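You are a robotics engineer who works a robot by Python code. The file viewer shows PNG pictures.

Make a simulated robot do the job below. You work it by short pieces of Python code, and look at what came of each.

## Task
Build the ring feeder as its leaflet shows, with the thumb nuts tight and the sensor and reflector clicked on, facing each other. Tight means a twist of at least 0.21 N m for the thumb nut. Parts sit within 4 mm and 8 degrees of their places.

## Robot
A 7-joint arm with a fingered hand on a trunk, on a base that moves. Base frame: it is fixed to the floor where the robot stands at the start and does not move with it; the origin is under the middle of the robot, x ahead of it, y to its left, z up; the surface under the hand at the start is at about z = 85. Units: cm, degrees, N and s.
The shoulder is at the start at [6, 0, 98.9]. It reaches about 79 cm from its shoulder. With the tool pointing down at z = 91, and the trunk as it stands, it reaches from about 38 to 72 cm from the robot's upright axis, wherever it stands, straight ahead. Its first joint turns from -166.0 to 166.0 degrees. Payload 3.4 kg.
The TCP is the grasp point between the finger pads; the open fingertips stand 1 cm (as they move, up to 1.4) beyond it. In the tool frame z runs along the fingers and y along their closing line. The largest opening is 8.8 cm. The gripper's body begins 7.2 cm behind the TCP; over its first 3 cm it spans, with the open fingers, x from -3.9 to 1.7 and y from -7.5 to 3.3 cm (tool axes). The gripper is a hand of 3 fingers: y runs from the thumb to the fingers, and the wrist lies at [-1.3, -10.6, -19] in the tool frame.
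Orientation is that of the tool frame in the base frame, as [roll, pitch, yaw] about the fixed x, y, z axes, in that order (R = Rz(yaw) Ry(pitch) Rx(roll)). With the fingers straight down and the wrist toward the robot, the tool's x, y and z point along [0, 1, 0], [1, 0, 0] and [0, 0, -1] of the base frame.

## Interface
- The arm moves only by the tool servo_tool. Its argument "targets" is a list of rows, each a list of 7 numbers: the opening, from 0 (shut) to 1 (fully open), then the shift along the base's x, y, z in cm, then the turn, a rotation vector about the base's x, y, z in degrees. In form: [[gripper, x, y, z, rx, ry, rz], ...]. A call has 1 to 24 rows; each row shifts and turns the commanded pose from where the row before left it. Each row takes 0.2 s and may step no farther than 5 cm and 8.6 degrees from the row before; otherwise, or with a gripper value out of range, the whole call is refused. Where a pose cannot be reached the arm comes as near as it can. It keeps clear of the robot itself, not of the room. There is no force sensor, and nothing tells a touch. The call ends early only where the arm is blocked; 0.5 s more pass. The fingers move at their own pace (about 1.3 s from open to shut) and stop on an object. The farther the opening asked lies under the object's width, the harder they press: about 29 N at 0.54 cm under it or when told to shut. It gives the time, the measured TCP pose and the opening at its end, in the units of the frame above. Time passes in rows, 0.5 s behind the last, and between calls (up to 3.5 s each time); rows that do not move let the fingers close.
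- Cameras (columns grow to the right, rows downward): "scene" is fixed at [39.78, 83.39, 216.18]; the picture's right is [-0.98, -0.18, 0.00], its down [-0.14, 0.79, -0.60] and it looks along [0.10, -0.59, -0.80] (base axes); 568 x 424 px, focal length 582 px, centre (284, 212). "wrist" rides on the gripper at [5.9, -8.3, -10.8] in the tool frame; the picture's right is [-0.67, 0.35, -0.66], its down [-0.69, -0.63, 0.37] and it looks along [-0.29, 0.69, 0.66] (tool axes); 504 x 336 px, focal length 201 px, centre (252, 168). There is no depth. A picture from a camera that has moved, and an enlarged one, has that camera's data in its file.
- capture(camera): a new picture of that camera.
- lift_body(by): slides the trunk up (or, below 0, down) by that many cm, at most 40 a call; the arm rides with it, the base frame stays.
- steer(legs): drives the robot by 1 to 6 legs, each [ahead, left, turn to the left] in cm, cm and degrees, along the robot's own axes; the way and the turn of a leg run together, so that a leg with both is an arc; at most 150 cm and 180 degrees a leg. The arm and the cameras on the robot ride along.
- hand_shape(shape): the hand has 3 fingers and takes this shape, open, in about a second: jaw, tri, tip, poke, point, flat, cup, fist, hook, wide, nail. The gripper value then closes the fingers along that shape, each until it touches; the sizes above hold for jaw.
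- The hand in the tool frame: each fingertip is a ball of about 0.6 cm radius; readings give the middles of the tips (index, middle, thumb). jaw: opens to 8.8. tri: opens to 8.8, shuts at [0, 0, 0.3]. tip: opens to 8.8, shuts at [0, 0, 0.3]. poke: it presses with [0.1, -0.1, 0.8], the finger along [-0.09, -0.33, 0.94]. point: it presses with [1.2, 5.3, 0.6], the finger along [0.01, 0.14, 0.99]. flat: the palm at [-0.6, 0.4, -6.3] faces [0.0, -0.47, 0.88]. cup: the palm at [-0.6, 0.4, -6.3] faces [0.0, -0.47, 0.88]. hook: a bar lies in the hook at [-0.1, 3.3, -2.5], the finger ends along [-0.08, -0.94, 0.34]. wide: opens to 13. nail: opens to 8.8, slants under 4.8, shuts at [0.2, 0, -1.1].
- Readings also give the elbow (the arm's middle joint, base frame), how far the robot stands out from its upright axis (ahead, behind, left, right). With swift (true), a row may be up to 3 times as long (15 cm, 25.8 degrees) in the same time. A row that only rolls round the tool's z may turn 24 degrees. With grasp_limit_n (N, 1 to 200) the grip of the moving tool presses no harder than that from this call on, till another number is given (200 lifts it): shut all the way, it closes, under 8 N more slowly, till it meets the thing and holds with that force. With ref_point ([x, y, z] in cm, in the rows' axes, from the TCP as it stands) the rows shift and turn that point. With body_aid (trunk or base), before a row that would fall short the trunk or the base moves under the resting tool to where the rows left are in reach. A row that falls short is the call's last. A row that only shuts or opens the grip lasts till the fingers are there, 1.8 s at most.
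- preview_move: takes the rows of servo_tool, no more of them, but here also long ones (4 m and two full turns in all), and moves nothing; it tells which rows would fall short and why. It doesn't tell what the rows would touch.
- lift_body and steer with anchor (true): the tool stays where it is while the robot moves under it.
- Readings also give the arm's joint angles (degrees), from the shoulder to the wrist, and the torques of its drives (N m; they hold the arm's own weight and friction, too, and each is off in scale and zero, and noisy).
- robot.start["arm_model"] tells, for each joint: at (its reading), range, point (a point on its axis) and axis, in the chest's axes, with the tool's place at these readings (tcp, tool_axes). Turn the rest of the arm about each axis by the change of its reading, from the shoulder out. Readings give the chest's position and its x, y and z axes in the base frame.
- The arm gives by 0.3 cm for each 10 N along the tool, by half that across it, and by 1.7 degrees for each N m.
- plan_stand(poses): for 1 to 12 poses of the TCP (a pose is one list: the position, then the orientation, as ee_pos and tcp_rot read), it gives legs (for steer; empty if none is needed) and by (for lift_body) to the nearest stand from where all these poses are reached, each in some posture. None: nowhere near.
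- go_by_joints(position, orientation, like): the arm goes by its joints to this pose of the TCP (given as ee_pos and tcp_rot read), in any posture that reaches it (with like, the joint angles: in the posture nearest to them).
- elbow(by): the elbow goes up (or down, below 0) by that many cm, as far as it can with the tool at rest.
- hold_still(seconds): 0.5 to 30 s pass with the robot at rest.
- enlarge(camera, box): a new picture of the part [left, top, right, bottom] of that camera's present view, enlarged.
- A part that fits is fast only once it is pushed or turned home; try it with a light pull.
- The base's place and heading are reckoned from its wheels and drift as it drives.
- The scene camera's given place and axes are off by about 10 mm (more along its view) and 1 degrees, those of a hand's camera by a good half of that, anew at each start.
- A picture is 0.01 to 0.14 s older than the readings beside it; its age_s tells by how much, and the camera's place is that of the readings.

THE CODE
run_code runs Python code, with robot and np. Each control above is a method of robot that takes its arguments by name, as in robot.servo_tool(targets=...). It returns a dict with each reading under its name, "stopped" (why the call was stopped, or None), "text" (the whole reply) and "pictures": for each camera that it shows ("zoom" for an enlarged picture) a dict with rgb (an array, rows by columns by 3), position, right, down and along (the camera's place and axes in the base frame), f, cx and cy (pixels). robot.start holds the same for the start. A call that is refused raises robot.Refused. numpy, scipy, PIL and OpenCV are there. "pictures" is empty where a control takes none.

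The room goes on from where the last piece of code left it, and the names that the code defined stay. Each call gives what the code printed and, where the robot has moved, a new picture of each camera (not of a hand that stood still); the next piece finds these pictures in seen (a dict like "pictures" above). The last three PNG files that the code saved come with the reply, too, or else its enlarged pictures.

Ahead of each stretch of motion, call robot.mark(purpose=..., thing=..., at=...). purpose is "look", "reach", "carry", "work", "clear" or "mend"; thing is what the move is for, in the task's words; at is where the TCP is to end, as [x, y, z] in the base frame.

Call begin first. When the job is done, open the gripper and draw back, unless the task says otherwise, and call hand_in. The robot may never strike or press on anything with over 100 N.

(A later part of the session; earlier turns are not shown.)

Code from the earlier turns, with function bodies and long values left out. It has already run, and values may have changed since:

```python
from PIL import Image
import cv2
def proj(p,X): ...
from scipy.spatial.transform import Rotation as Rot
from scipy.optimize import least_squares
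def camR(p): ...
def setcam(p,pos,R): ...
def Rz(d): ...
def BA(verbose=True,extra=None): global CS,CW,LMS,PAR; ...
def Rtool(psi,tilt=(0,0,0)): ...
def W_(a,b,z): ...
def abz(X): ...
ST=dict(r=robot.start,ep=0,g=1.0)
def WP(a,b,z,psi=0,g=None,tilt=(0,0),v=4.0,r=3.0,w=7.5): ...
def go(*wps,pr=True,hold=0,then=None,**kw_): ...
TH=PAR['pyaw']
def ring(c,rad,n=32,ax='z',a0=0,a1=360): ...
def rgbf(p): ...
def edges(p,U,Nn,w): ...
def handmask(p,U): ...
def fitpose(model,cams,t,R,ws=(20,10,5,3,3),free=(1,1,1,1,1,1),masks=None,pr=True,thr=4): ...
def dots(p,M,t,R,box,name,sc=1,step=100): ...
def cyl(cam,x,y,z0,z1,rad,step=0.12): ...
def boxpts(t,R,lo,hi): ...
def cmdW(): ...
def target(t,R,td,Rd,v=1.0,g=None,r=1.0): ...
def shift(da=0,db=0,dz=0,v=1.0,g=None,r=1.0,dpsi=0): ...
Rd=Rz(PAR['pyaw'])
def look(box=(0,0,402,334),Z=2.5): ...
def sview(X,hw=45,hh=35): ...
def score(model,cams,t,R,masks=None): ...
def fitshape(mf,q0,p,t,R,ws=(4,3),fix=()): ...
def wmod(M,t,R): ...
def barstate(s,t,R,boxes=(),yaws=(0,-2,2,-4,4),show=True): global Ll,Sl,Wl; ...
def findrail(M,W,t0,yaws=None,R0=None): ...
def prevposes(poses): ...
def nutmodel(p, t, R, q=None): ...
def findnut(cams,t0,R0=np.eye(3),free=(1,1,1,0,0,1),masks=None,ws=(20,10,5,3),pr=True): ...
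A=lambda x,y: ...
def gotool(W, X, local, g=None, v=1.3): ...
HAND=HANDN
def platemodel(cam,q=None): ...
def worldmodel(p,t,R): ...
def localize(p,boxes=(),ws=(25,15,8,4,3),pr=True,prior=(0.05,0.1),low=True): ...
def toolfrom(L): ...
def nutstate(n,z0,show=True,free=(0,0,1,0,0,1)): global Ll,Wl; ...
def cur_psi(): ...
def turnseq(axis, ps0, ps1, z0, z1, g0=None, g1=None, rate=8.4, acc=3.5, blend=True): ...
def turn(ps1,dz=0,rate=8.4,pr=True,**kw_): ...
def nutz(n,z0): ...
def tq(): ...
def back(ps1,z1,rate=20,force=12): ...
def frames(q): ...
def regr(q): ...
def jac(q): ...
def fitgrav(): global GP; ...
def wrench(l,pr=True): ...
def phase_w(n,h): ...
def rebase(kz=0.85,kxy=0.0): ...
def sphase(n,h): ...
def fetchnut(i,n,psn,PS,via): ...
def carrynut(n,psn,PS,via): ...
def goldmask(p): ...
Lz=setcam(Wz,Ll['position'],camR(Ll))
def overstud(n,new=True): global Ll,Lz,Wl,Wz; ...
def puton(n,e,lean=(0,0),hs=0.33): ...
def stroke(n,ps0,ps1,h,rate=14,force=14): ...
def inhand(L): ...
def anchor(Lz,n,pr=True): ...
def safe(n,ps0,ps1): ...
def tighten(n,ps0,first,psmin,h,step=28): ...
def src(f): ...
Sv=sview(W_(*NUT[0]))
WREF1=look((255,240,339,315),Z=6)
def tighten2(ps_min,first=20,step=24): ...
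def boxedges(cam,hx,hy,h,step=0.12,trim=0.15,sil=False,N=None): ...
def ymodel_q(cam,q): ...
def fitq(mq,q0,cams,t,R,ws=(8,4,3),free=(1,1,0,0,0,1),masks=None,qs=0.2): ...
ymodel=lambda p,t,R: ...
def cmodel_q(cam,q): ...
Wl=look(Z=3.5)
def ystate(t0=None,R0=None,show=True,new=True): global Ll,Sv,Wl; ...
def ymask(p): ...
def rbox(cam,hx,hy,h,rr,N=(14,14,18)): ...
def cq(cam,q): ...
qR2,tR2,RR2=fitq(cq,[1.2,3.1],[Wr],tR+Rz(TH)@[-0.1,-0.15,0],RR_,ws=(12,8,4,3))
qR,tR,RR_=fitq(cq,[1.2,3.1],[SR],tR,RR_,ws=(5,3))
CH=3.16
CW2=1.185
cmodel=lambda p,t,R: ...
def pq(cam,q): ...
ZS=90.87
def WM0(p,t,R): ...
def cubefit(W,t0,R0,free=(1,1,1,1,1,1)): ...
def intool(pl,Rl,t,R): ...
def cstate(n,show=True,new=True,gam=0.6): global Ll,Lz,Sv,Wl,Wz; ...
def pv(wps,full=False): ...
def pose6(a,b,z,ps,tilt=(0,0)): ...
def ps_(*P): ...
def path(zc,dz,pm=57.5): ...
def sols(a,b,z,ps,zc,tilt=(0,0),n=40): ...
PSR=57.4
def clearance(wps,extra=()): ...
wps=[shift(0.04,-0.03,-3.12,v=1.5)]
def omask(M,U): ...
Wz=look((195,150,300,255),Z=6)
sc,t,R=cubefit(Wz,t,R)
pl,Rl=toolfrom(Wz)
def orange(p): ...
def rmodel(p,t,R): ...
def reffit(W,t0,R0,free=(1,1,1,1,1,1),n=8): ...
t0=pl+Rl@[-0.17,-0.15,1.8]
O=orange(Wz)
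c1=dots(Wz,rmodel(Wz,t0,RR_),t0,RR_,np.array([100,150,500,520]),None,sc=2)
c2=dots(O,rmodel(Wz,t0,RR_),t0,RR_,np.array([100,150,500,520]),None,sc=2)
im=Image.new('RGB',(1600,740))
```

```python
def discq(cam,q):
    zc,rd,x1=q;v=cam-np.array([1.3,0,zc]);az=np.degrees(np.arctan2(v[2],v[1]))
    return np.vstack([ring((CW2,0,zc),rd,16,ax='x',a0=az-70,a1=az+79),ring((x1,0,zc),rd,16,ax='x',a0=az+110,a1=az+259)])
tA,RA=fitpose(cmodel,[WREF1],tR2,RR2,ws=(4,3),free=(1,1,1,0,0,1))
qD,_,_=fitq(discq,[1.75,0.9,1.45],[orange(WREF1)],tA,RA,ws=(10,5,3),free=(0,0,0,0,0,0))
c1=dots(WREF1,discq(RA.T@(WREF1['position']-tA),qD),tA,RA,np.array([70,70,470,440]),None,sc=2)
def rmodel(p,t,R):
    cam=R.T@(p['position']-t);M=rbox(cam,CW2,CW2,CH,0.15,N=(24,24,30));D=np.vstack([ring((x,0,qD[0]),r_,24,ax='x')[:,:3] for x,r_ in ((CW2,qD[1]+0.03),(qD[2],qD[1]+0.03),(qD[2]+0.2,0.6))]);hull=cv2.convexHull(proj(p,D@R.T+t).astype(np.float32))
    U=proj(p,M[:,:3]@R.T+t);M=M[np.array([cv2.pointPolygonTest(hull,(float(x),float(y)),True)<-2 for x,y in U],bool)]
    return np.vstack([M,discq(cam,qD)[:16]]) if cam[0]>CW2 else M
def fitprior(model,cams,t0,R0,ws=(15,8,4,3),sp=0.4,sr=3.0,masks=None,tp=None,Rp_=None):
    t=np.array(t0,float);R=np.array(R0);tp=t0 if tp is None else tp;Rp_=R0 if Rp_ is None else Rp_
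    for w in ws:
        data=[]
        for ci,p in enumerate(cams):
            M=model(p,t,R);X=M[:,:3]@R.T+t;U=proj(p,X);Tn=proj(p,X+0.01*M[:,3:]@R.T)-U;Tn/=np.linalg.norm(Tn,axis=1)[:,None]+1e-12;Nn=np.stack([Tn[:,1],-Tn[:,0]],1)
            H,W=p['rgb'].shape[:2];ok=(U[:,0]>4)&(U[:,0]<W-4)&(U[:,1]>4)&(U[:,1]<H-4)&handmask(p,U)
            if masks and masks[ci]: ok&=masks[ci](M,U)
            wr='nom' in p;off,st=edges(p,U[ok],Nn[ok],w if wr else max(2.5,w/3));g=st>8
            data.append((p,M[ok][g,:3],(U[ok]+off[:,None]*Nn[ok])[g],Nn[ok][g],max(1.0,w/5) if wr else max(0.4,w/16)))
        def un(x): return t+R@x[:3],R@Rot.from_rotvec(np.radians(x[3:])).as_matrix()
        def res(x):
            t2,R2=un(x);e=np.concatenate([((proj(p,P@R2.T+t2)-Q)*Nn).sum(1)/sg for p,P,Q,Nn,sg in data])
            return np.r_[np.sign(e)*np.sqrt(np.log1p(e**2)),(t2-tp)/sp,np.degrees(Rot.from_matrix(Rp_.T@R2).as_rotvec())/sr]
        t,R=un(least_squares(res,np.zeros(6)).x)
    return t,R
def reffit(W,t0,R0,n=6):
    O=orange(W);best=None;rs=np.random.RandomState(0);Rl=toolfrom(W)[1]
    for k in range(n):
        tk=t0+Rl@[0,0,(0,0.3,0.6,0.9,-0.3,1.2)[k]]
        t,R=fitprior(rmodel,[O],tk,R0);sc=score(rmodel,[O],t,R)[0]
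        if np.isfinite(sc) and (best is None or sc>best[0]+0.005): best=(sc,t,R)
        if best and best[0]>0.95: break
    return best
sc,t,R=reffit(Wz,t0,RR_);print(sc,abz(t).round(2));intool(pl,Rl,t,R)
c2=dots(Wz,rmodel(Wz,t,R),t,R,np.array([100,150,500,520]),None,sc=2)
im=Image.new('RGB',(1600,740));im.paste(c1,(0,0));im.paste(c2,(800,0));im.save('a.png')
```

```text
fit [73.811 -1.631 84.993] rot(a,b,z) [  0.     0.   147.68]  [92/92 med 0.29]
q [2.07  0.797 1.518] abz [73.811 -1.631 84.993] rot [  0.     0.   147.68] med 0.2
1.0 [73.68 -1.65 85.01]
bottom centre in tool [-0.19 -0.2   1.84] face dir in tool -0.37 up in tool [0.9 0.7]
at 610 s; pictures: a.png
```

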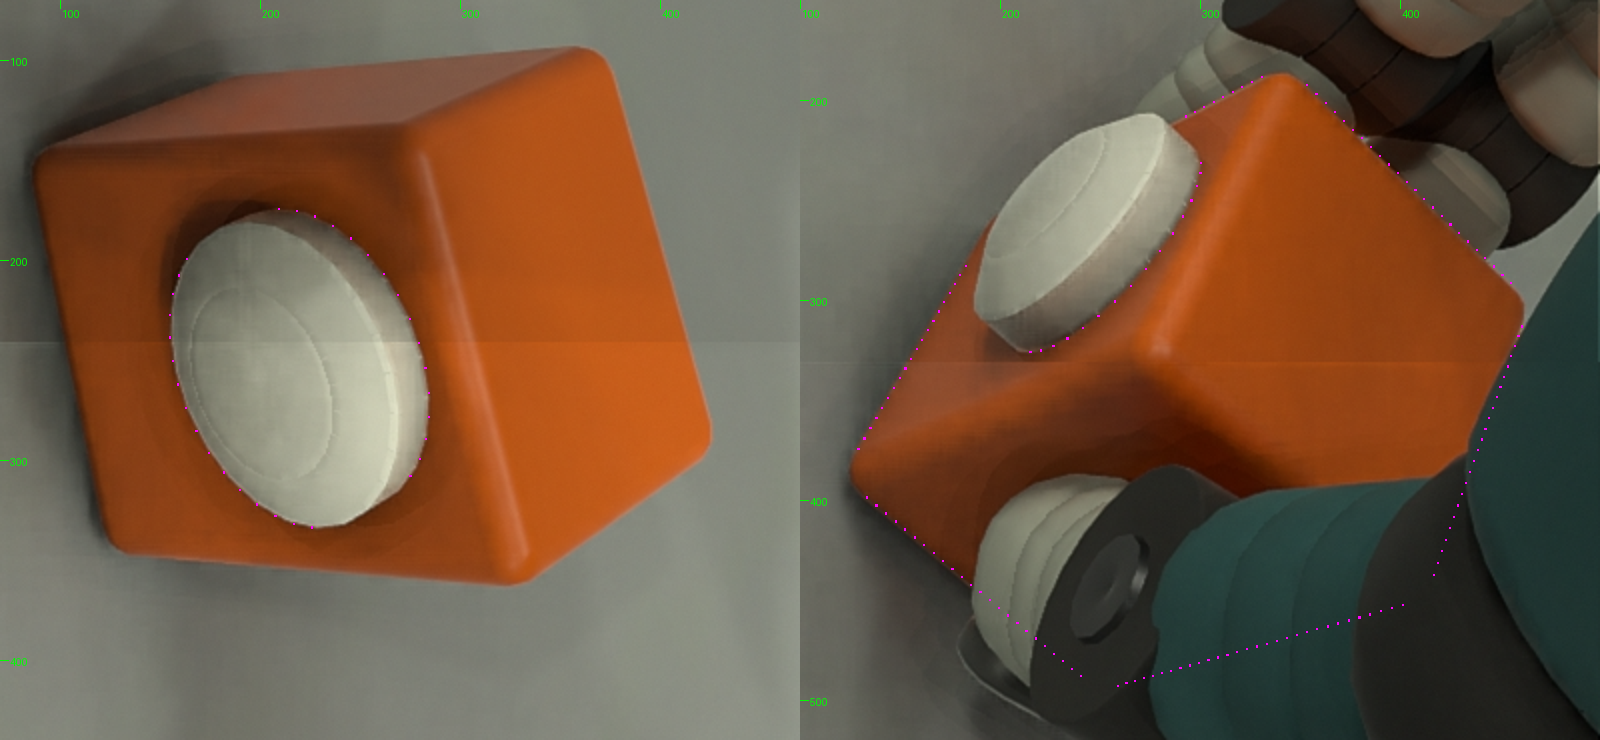

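```python
CT=Rl.T@(t-pl);CR=Rl.T@R;rebase(0.8,0.8)
p0=abz(cmdW()[0])
robot.mark(purpose='carry',thing='reflector',at=W_(42.1,-0.06,92.7).tolist())
wps=[WP(p0[0],p0[1],88.5,PSR,v=1.5,r=1),WP(p0[0]-0.6,p0[1],90.5,PSR-2,v=1.5)];print(pv(wps))
go(*wps);wrench(ST['r']);print(ST['r']['fingertips'])
Wz=look((195,150,300,255),Z=6);pl,Rl=toolfrom(Wz);sc,t,R=reffit(Wz,pl+Rl@CT,Rl@CR);print(sc,abz(t).round(2));intool(pl,Rl,t,R)
dots(Wz,rmodel(Wz,t,R),t,R,np.array([50,120,500,520]),'a.png',sc=2)
```

```text
(4, 'every row is in reach')
t=611.4 abz=[73.06 -1.35 90.57] psi=55.31 tilt=[-0.39  0.15] w=1.72 q=[46, 75, 79, 43, -40, 75, -62] zc=100.48 stop=None err=[-0.02  0.05  0.07] [-0.39  0.14 -0.09]
t=611.4 force(a,b,z)=[-0.6  0.1  0.8] twist cw=0.012 (+-0.051)
[[0.58, 1.44, 0.3], [-0.87, 1.37, 0.35], [0.03, -1.78, 0.3]]
1.0 [73.11 -1.67 88.72]
bottom centre in tool [-0.17 -0.21  1.89] face dir in tool 0.04 up in tool [0.3 0.2]
at 611 s; pictures: scene, wrist, a.png
```

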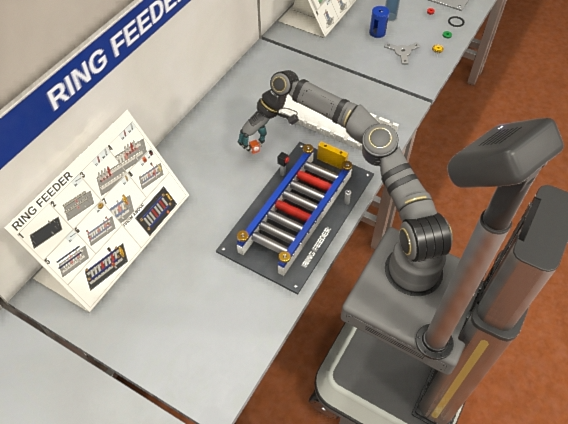

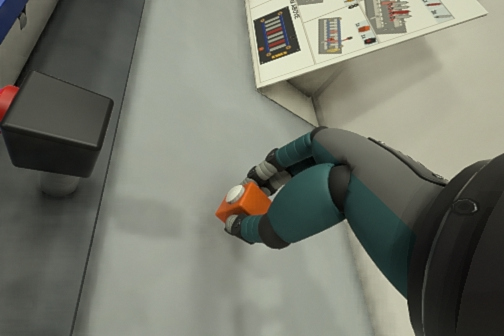

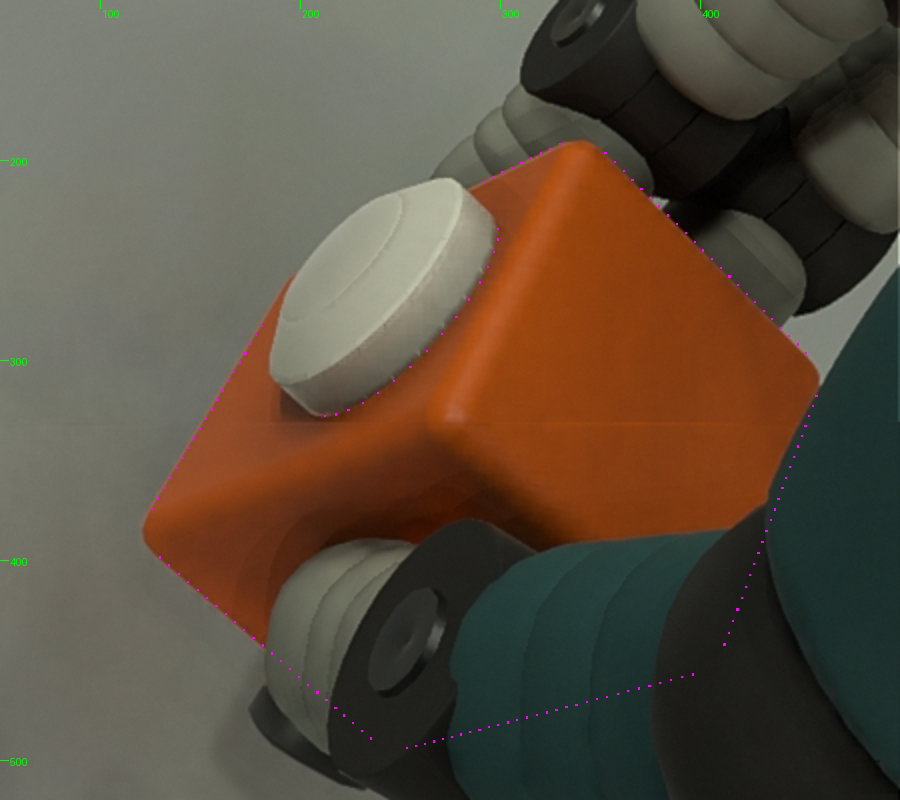

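```python
CT=Rl.T@(t-pl);CR=Rl.T@R
PS=-90.0;pn=abz(LMS['postN']);o=Rz(-TH)@Rtool(PS)@CT;g=np.array([pn[0]-0.12,pn[1]+0.03,92.75])-o
wps=[WP(70.5,-1,95.5,44,v=2.5,r=3),WP(66,0,100,25,v=3,r=4),WP(48,0.5,99.8,-62,r=5),WP(g[0]+0.2,g[1],97.8,-86,r=2),WP(*g,PS,v=1.4)]
n_,txt=pv(wps);print(n_,txt,clearance(wps,[((-0.17,-0.2,1.5),1.9)]));assert 'every' in txt
go(*wps);wrench(ST['r']);print(ST['r']['fingertips'])
def rstate(n='postN',new=True):
    global Wl,Wz,Ll,Lz,Sv
    if new: Wl=look(Z=4);Wz=look((180,150,300,270),Z=6)
    pl,Rl=toolfrom(Wl);t0=pl+Rl@CT;R0=Rl@CR
    Ll=localize(Wl,[boxpts(t0,R0,(-1.2,-1.2,0),(1.7,1.2,3.2))],prior=(0.08,0.12));Lz=setcam(Wz,Ll['position'],camR(Ll));pl,Rl=toolfrom(Lz);t0=pl+Rl@CT;R0=Rl@CR
    sc,t,R=reffit(Lz,t0,R0);print('score',round(sc,2));intool(pl,Rl,t,R)
    P=np.r_[LMS[n][:2],ZS];print(' bottom - shoulder',(Rz(-TH)@(t-P)).round(3),'lean',np.degrees((Rz(-TH)@R[:,2])[:2]).round(1),'face',np.degrees(np.arctan2(*(Rz(-TH)@R[:,0])[[1,0]])).round(1))
    Sv=sview(t+[0,0,0.5],25,25)
    X=np.vstack([rmodel(Lz,t,R)[:,:3]@R.T+t,cyl(Lz['position'],*P[:2],86.2,90.8,0.8)[:,:3]]);c1=dots(Lz,X,np.zeros(3),np.eye(3),np.array([0,0,720,720]),None,sc=1.25)
    X=np.vstack([cmodel(Sv,t,R)[:,:3]@R.T+t,cyl(Sv['position'],*P[:2],86.2,90.8,0.8)[:,:3]]);c2=dots(Sv,X,np.zeros(3),np.eye(3),np.array([50,50,250,275]),None,sc=4)
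    im=Image.new('RGB',(1700,900));im.paste(c1,(0,0));im.paste(c2,(900,0));im.save('a.png')
    return t,R
t,R=rstate()
```

```text
23 every row is in reach (np.float64(1.99), 22, 8, 3)
t=617.0 abz=[42.12 -0.13 94.65] psi=-90.09 tilt=[0.3 0.2] w=1.67 q=[120, 31, 130, 138, -58, 84, 125] zc=100.49 stop=None err=[-0.02  0.11  0.01] [ 0.3   0.2  -0.09]
t=617.0 force(a,b,z)=[0.2 0.3 0.5] twist cw=-0.033 (+-0.051)
[[0.58, 1.44, 0.3], [-0.91, 1.43, 0.39], [0.03, -1.78, 0.3]]
loc shift [ 0.2   -0.171  0.03 ] [-0.09 -0.12  0.13] [107/113 med 0.17]
score 1.0
bottom centre in tool [-0.15 -0.21  1.86] face dir in tool 0.66 up in tool [0.  0.4]
 bottom - shoulder [ 0.141 -0.029  1.97 ] lean [ 0.  -0.5] face -0.7
at 617 s; pictures: scene, wrist, a.png
```

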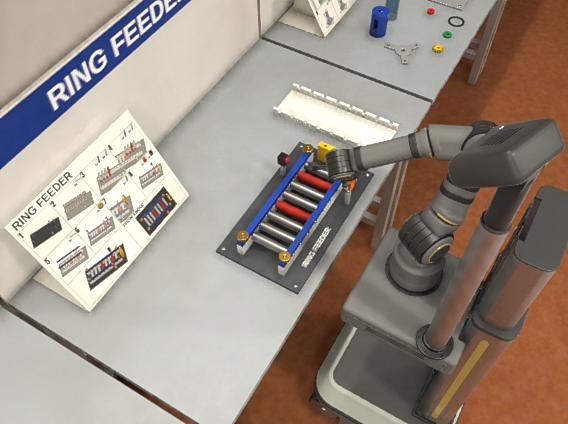

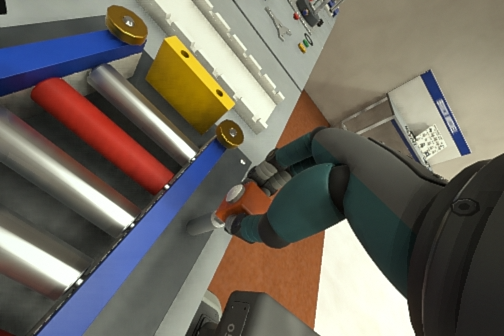

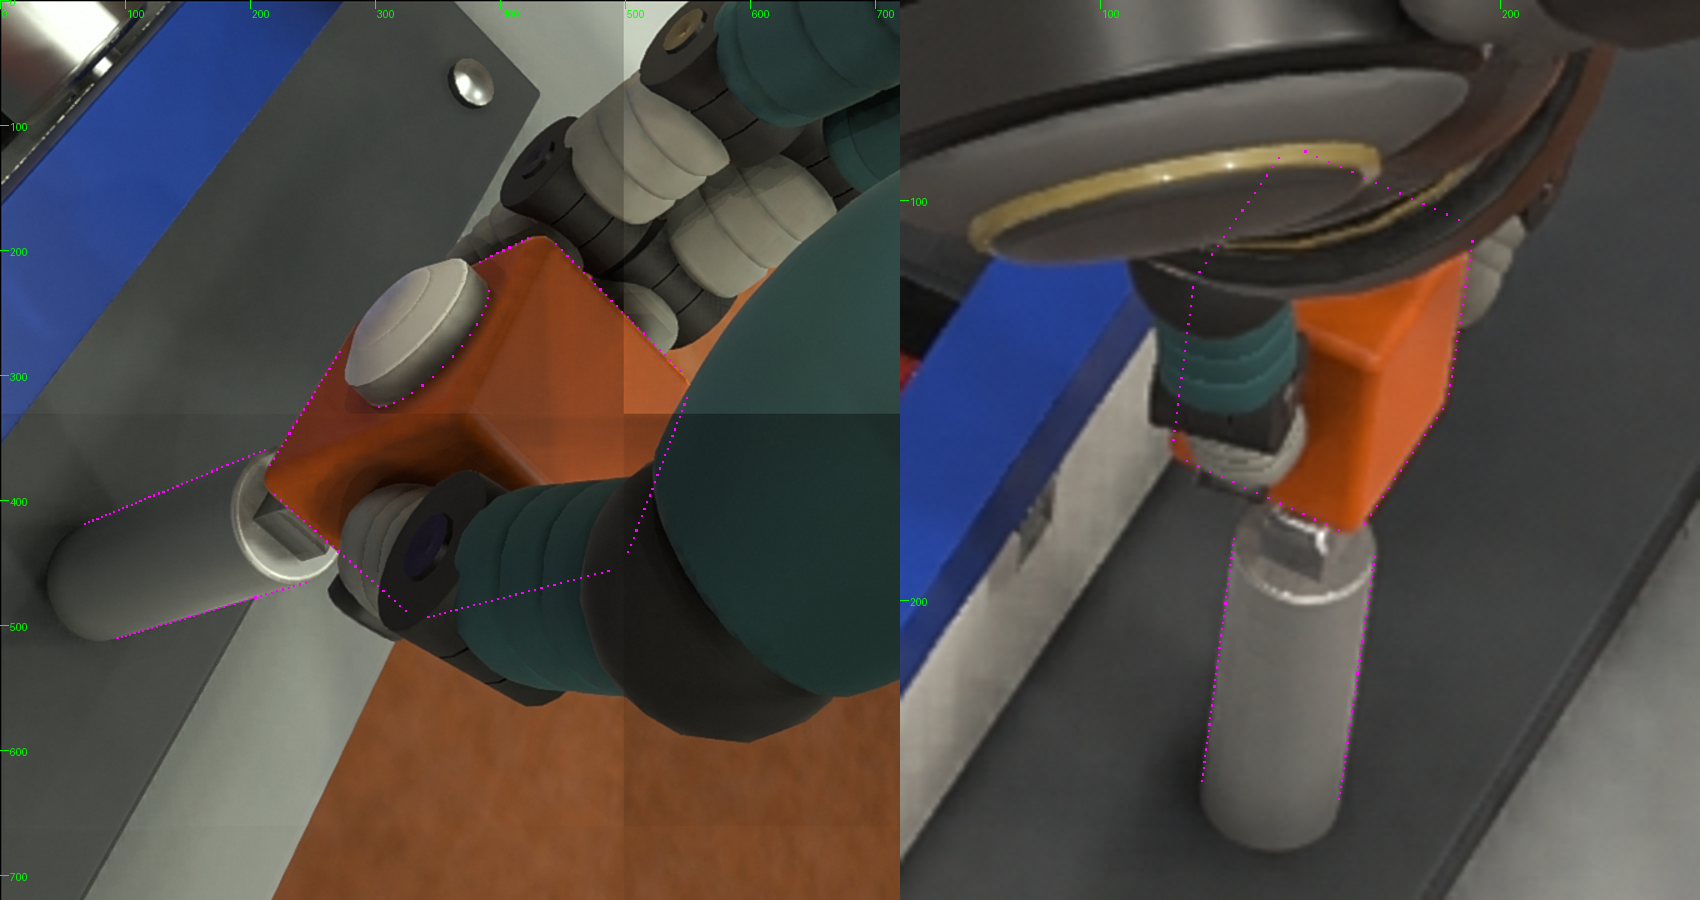

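```python
PN=np.r_[LMS['postN'][:2],ZS];CT=toolfrom(Lz)[1].T@(t-toolfrom(Lz)[0]);CR=toolfrom(Lz)[1].T@R
print(pv([target(t,R,PN+[0,0,-1.0],Rd,v=0.3)]))
go(target(t,R,PN+[0,0,1.1],Rd,v=0.5,r=0.1),target(t,R,PN+[0,0,0.3],Rd,v=0.3));wrench(ST['r'])
t,R=rstate()
```

```text
(11, 'every row is in reach')
t=618.3 abz=[42.18 -0.1  93.03] psi=-89.59 tilt=[-0.3 -0.1] w=1.66 q=[119, 29, 128, 140, -59, 81, 127] zc=100.49 stop=None err=[0.17 0.1  0.06] [ 0.25 -0.06 -0.24]
t=618.3 force(a,b,z)=[ 1.8 -0.1 -1.6] twist cw=0.055 (+-0.051)
loc shift [ 0.192 -0.174  0.026] [-0.08 -0.13  0.08] [85/89 med 0.20]
score 1.0
bottom centre in tool [-0.26 -0.2   1.87] face dir in tool 0.32 up in tool [2.5 0.6]
 bottom - shoulder [-0.003 -0.005  0.326] lean [ 2.3 -0.2] face 0.2
at 618 s; pictures: scene, wrist, a.png
```

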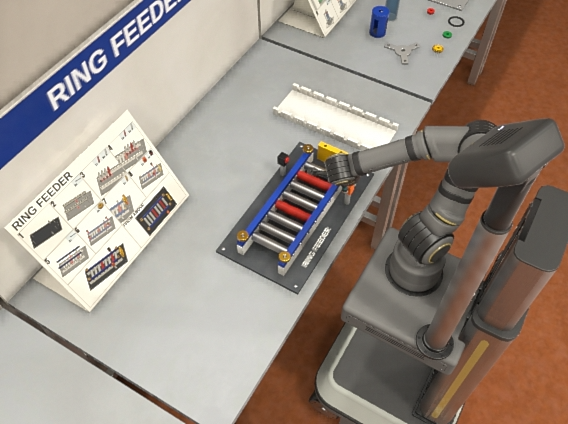

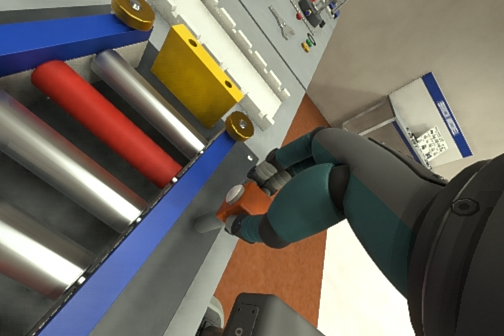

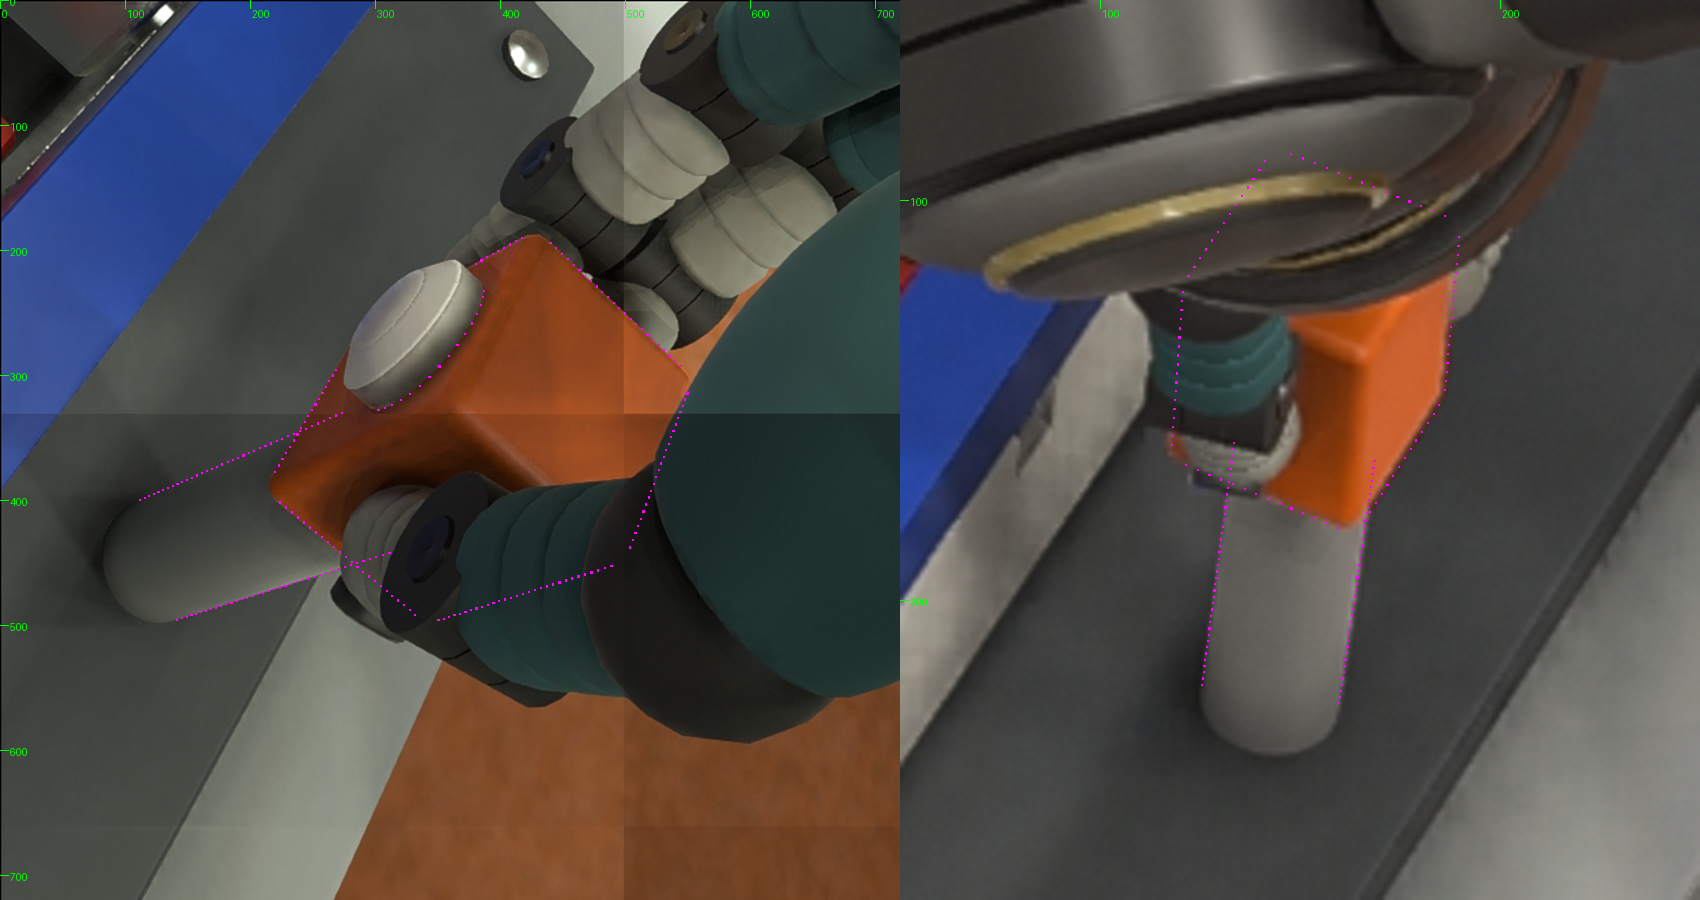

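```python
robot.mark(purpose='work',thing='reflector',at=(cmdW()[0]+[0,0,-1.25]).tolist())
go(shift(-0.13,0,-0.2,v=0.25,r=0.05),shift(-0.13,0,-1.25,v=0.3));wrench(ST['r']);print(ST['r']['fingertips'])
t,R=rstate()
```

```text
t=619.6 abz=[42.06 -0.11 92.36] psi=-89.69 tilt=[-0.4 -0.4] w=1.78 q=[119, 29, 128, 142, -60, 80, 128] zc=100.44 stop=None err=[0.19 0.09 0.64] [ 0.15 -0.36 -0.34]
t=619.6 force(a,b,z)=[ -0.3   1.9 -18.4] twist cw=0.006 (+-0.051)
[[0.58, 1.44, 0.3], [-0.83, 1.35, 0.28], [-0.04, -1.75, 0.25]]
loc shift [ 0.104 -0.157  0.073] [-0.07 -0.08  0.15] [72/76 med 0.16]
score 1.0
bottom centre in tool [-0.2  -0.16  1.67] face dir in tool 0.45 up in tool [0.5 1.3]
 bottom - shoulder [-0.059 -0.071 -0.098] lean [ 0.  -0.8] face 0.1
at 620 s; pictures: scene, wrist, a.png
```

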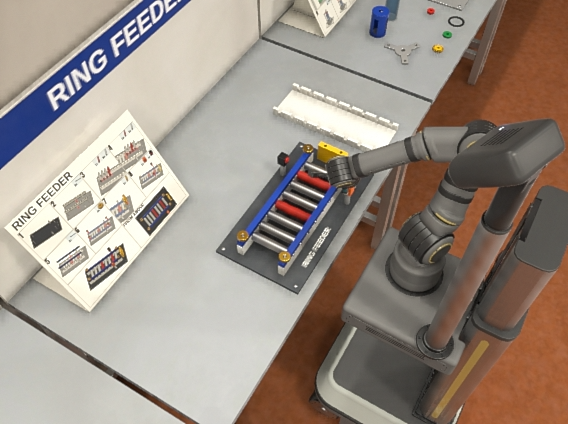

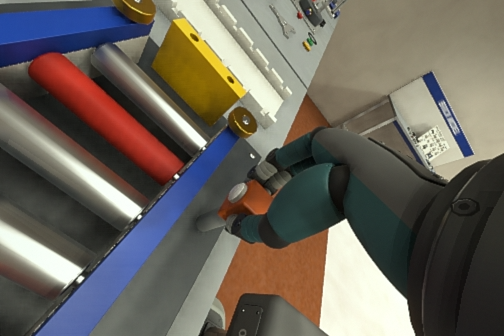

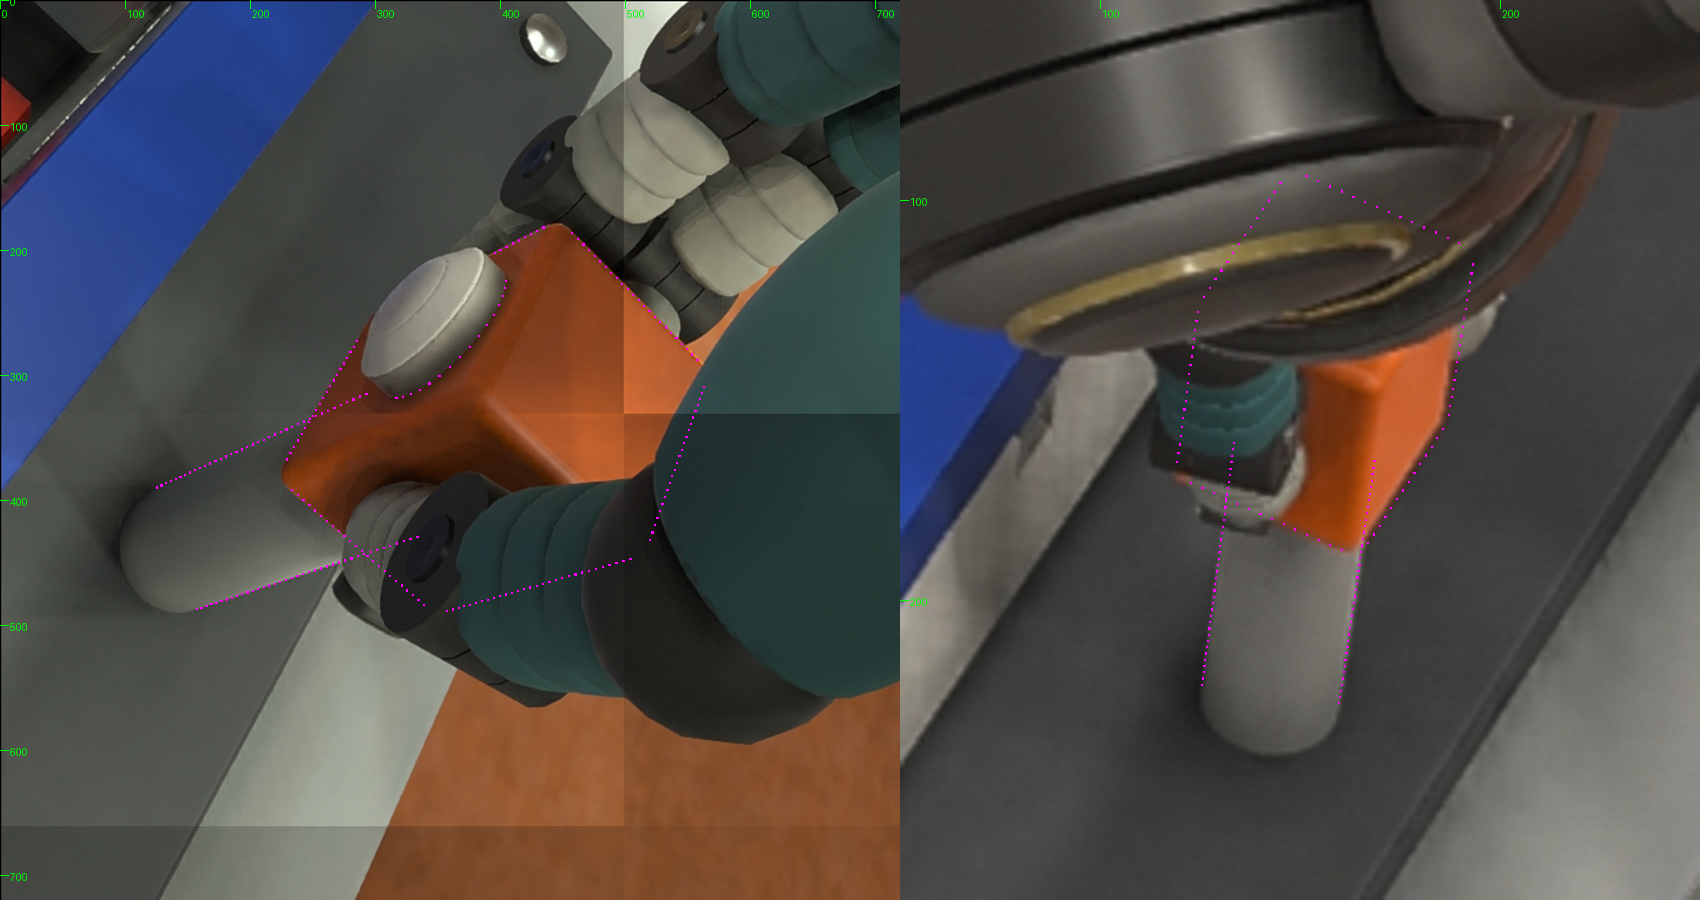

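```python
robot.mark(purpose='work',thing='reflector',at=(cmdW()[0]+[0,0,1.15]).tolist())
go(shift(0,-0.03,1.16,v=0.35));wrench(ST['r']);print(ST['r']['fingertips'])
t,R=rstate()
```

```text
t=620.9 abz=[41.94 -0.18 92.92] psi=-89.69 tilt=[-0.3 -0.1] w=1.66 q=[119, 30, 128, 141, -60, 82, 128] zc=100.54 stop=None err=[0.07 0.04 0.04] [ 0.25 -0.06 -0.34]
t=620.9 force(a,b,z)=[-1.4  0.6  1.5] twist cw=-0.007 (+-0.051)
[[0.63, 1.39, 0.39], [-0.98, 1.38, 0.43], [-0.04, -1.75, 0.25]]
loc shift [ 0.13  -0.033  0.074] [-0.05 -0.14  0.14] [88/93 med 0.14]
score 1.0
bottom centre in tool [-0.11 -0.22  1.7 ] face dir in tool 0.34 up in tool [-0.7  0.9]
 bottom - shoulder [-0.055  0.024  0.409] lean [-1.  -0.6] face 0.2
at 621 s; pictures: scene, wrist, a.png
```

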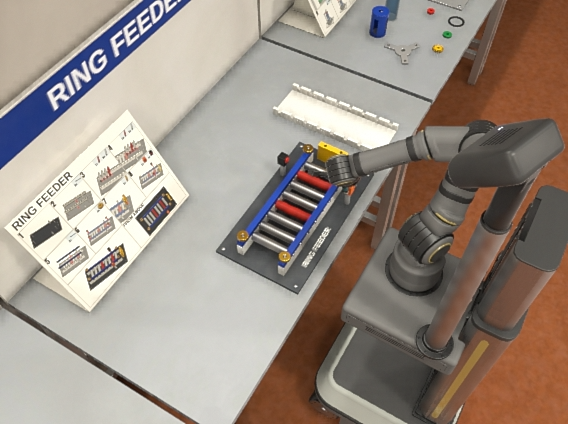

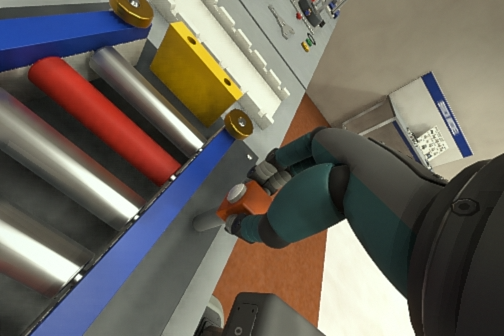

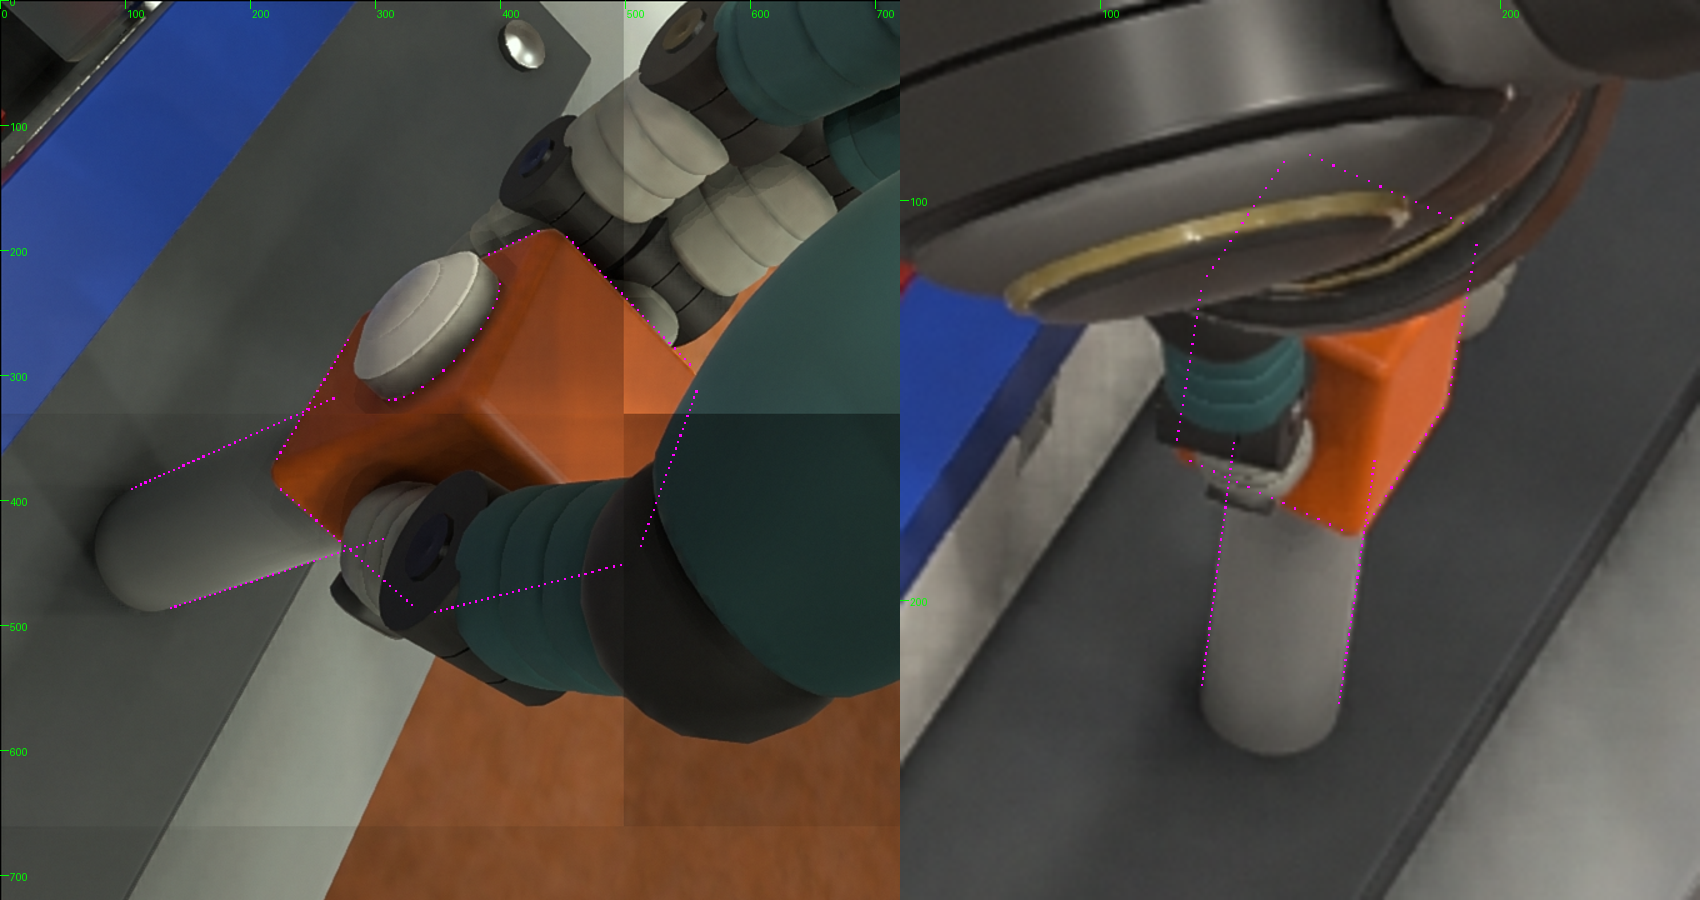

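```python
robot.mark(purpose='work',thing='reflector',at=(cmdW()[0]+[0,0,1.0]).tolist())
CT=toolfrom(Lz)[1].T@(t-toolfrom(Lz)[0]);CR=toolfrom(Lz)[1].T@R
go(shift(0.05,0,1.05,v=0.5));wrench(ST['r']);print(ST['r']['fingertips'])
t,R=rstate()
```

```text
t=621.9 abz=[41.96 -0.19 94.05] psi=-89.69 tilt=[-0.2 -0.1] w=1.7 q=[119, 31, 130, 140, -59, 84, 126] zc=100.54 stop=None err=[0.04 0.04 0.12] [ 0.35 -0.06 -0.34]
t=621.9 force(a,b,z)=[-0.9  1.1  2.3] twist cw=-0.017 (+-0.051)
[[0.42, 1.42, 0.29], [-0.98, 1.38, 0.43], [-0.04, -1.75, 0.25]]
loc shift [ 0.171 -0.174 -0.048] [-0.06 -0.07  0.14] [99/106 med 0.17]
score 1.0
bottom centre in tool [-0.16 -0.25  1.62] face dir in tool 2.07 up in tool [0.6 0.4]
 bottom - shoulder [-0.036 -0.004  1.486] lean [ 0.4 -0.2] face -1.6
at 622 s; pictures: scene, wrist, a.png
```

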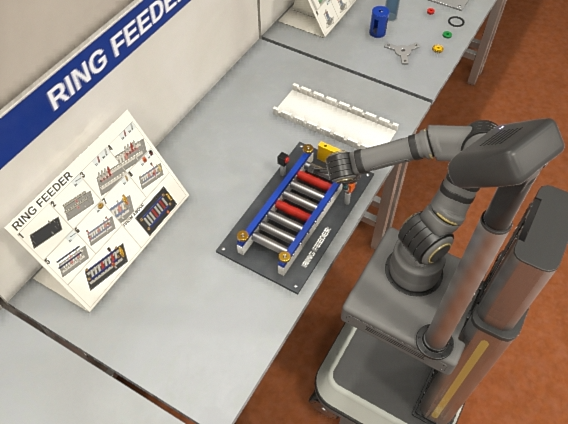

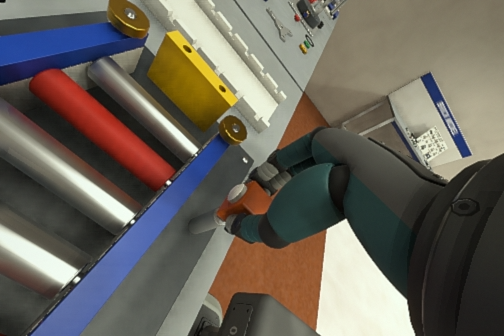

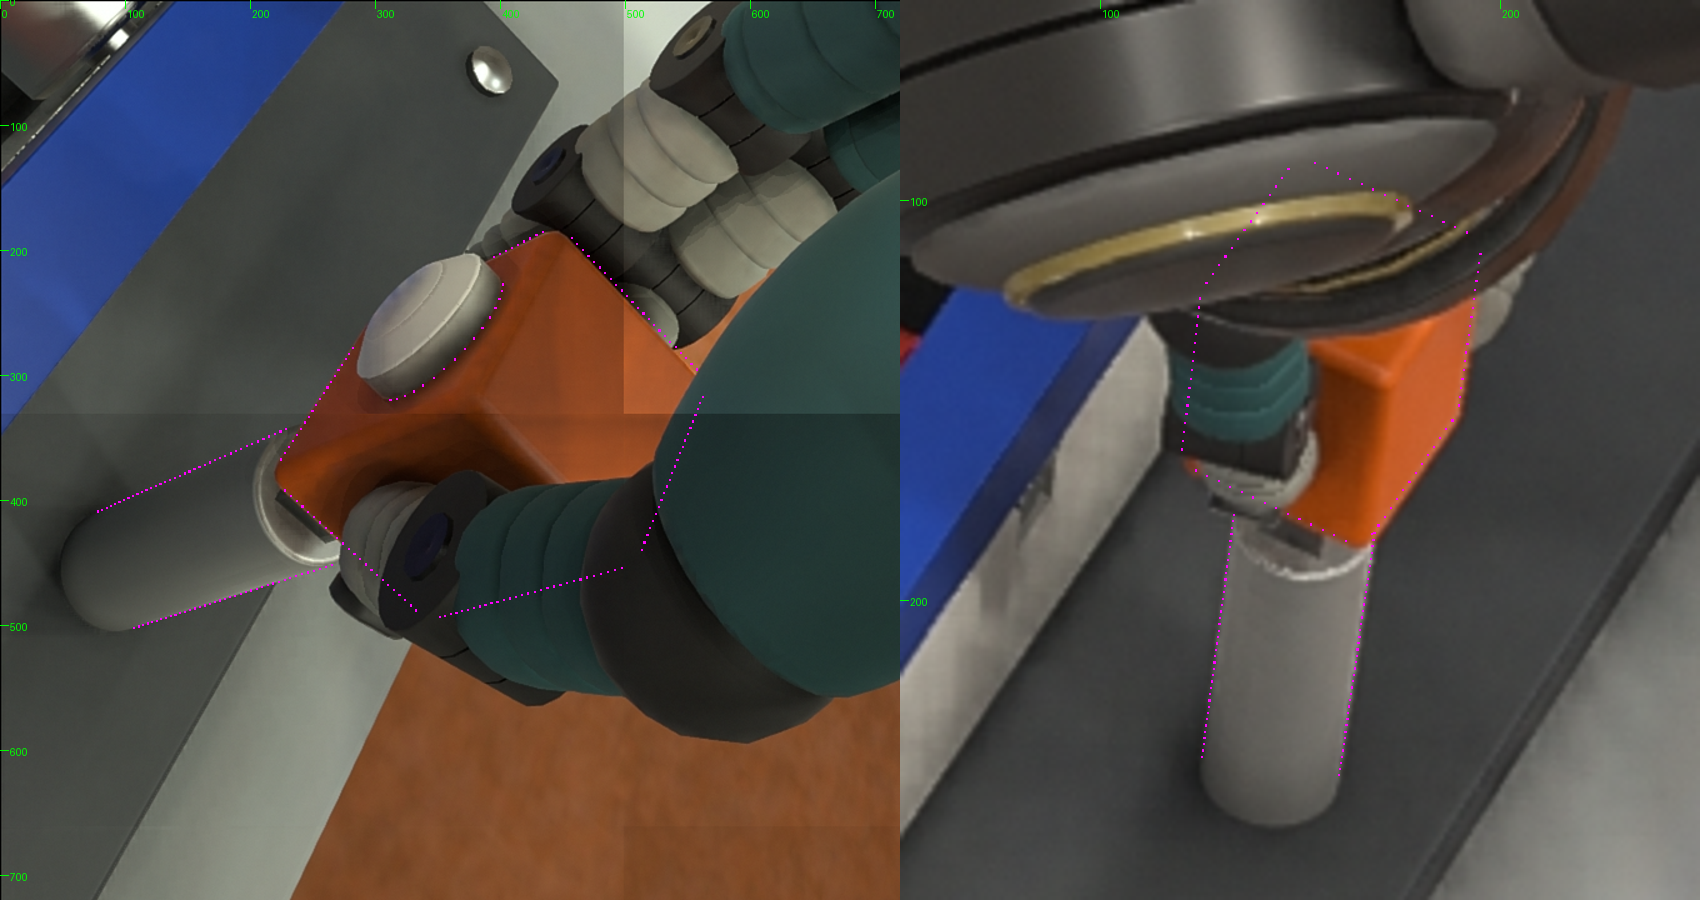

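```python
CT=toolfrom(Lz)[1].T@(t-toolfrom(Lz)[0]);CR=toolfrom(Lz)[1].T@R
robot.mark(purpose='work',thing='reflector',at=(cmdW()[0]+[0,0,-2.5]).tolist())
go(shift(-0.01,0,-0.6,v=0.5,r=0.1,dpsi=0.9),shift(-0.02,0,-1.6,v=0.25,dpsi=0.9));wrench(ST['r']);print(ST['r']['fingertips'])
t,R=rstate()
```

```text
t=623.4 abz=[41.95 -0.26 92.61] psi=-88.59 tilt=[-0.5   0.09] w=1.71 q=[118, 30, 128, 142, -60, 81, 127] zc=100.55 stop=None err=[ 0.04 -0.03  0.28] [ 0.04  0.14 -0.14]
t=623.4 force(a,b,z)=[-0.9 -0.1 -4. ] twist cw=0.032 (+-0.051)
[[0.42, 1.42, 0.29], [-0.98, 1.38, 0.43], [0.04, -1.71, 0.28]]
loc shift [ 0.149 -0.096 -0.   ] [-0.04 -0.11  0.07] [78/83 med 0.15]
score 1.0
bottom centre in tool [-0.13 -0.28  1.56] face dir in tool 3.34 up in tool [0.5 0.7]
 bottom - shoulder [-0.002  0.034  0.144] lean [ 0.4 -0.2] face -1.9
at 623 s; pictures: scene, wrist, a.png
```

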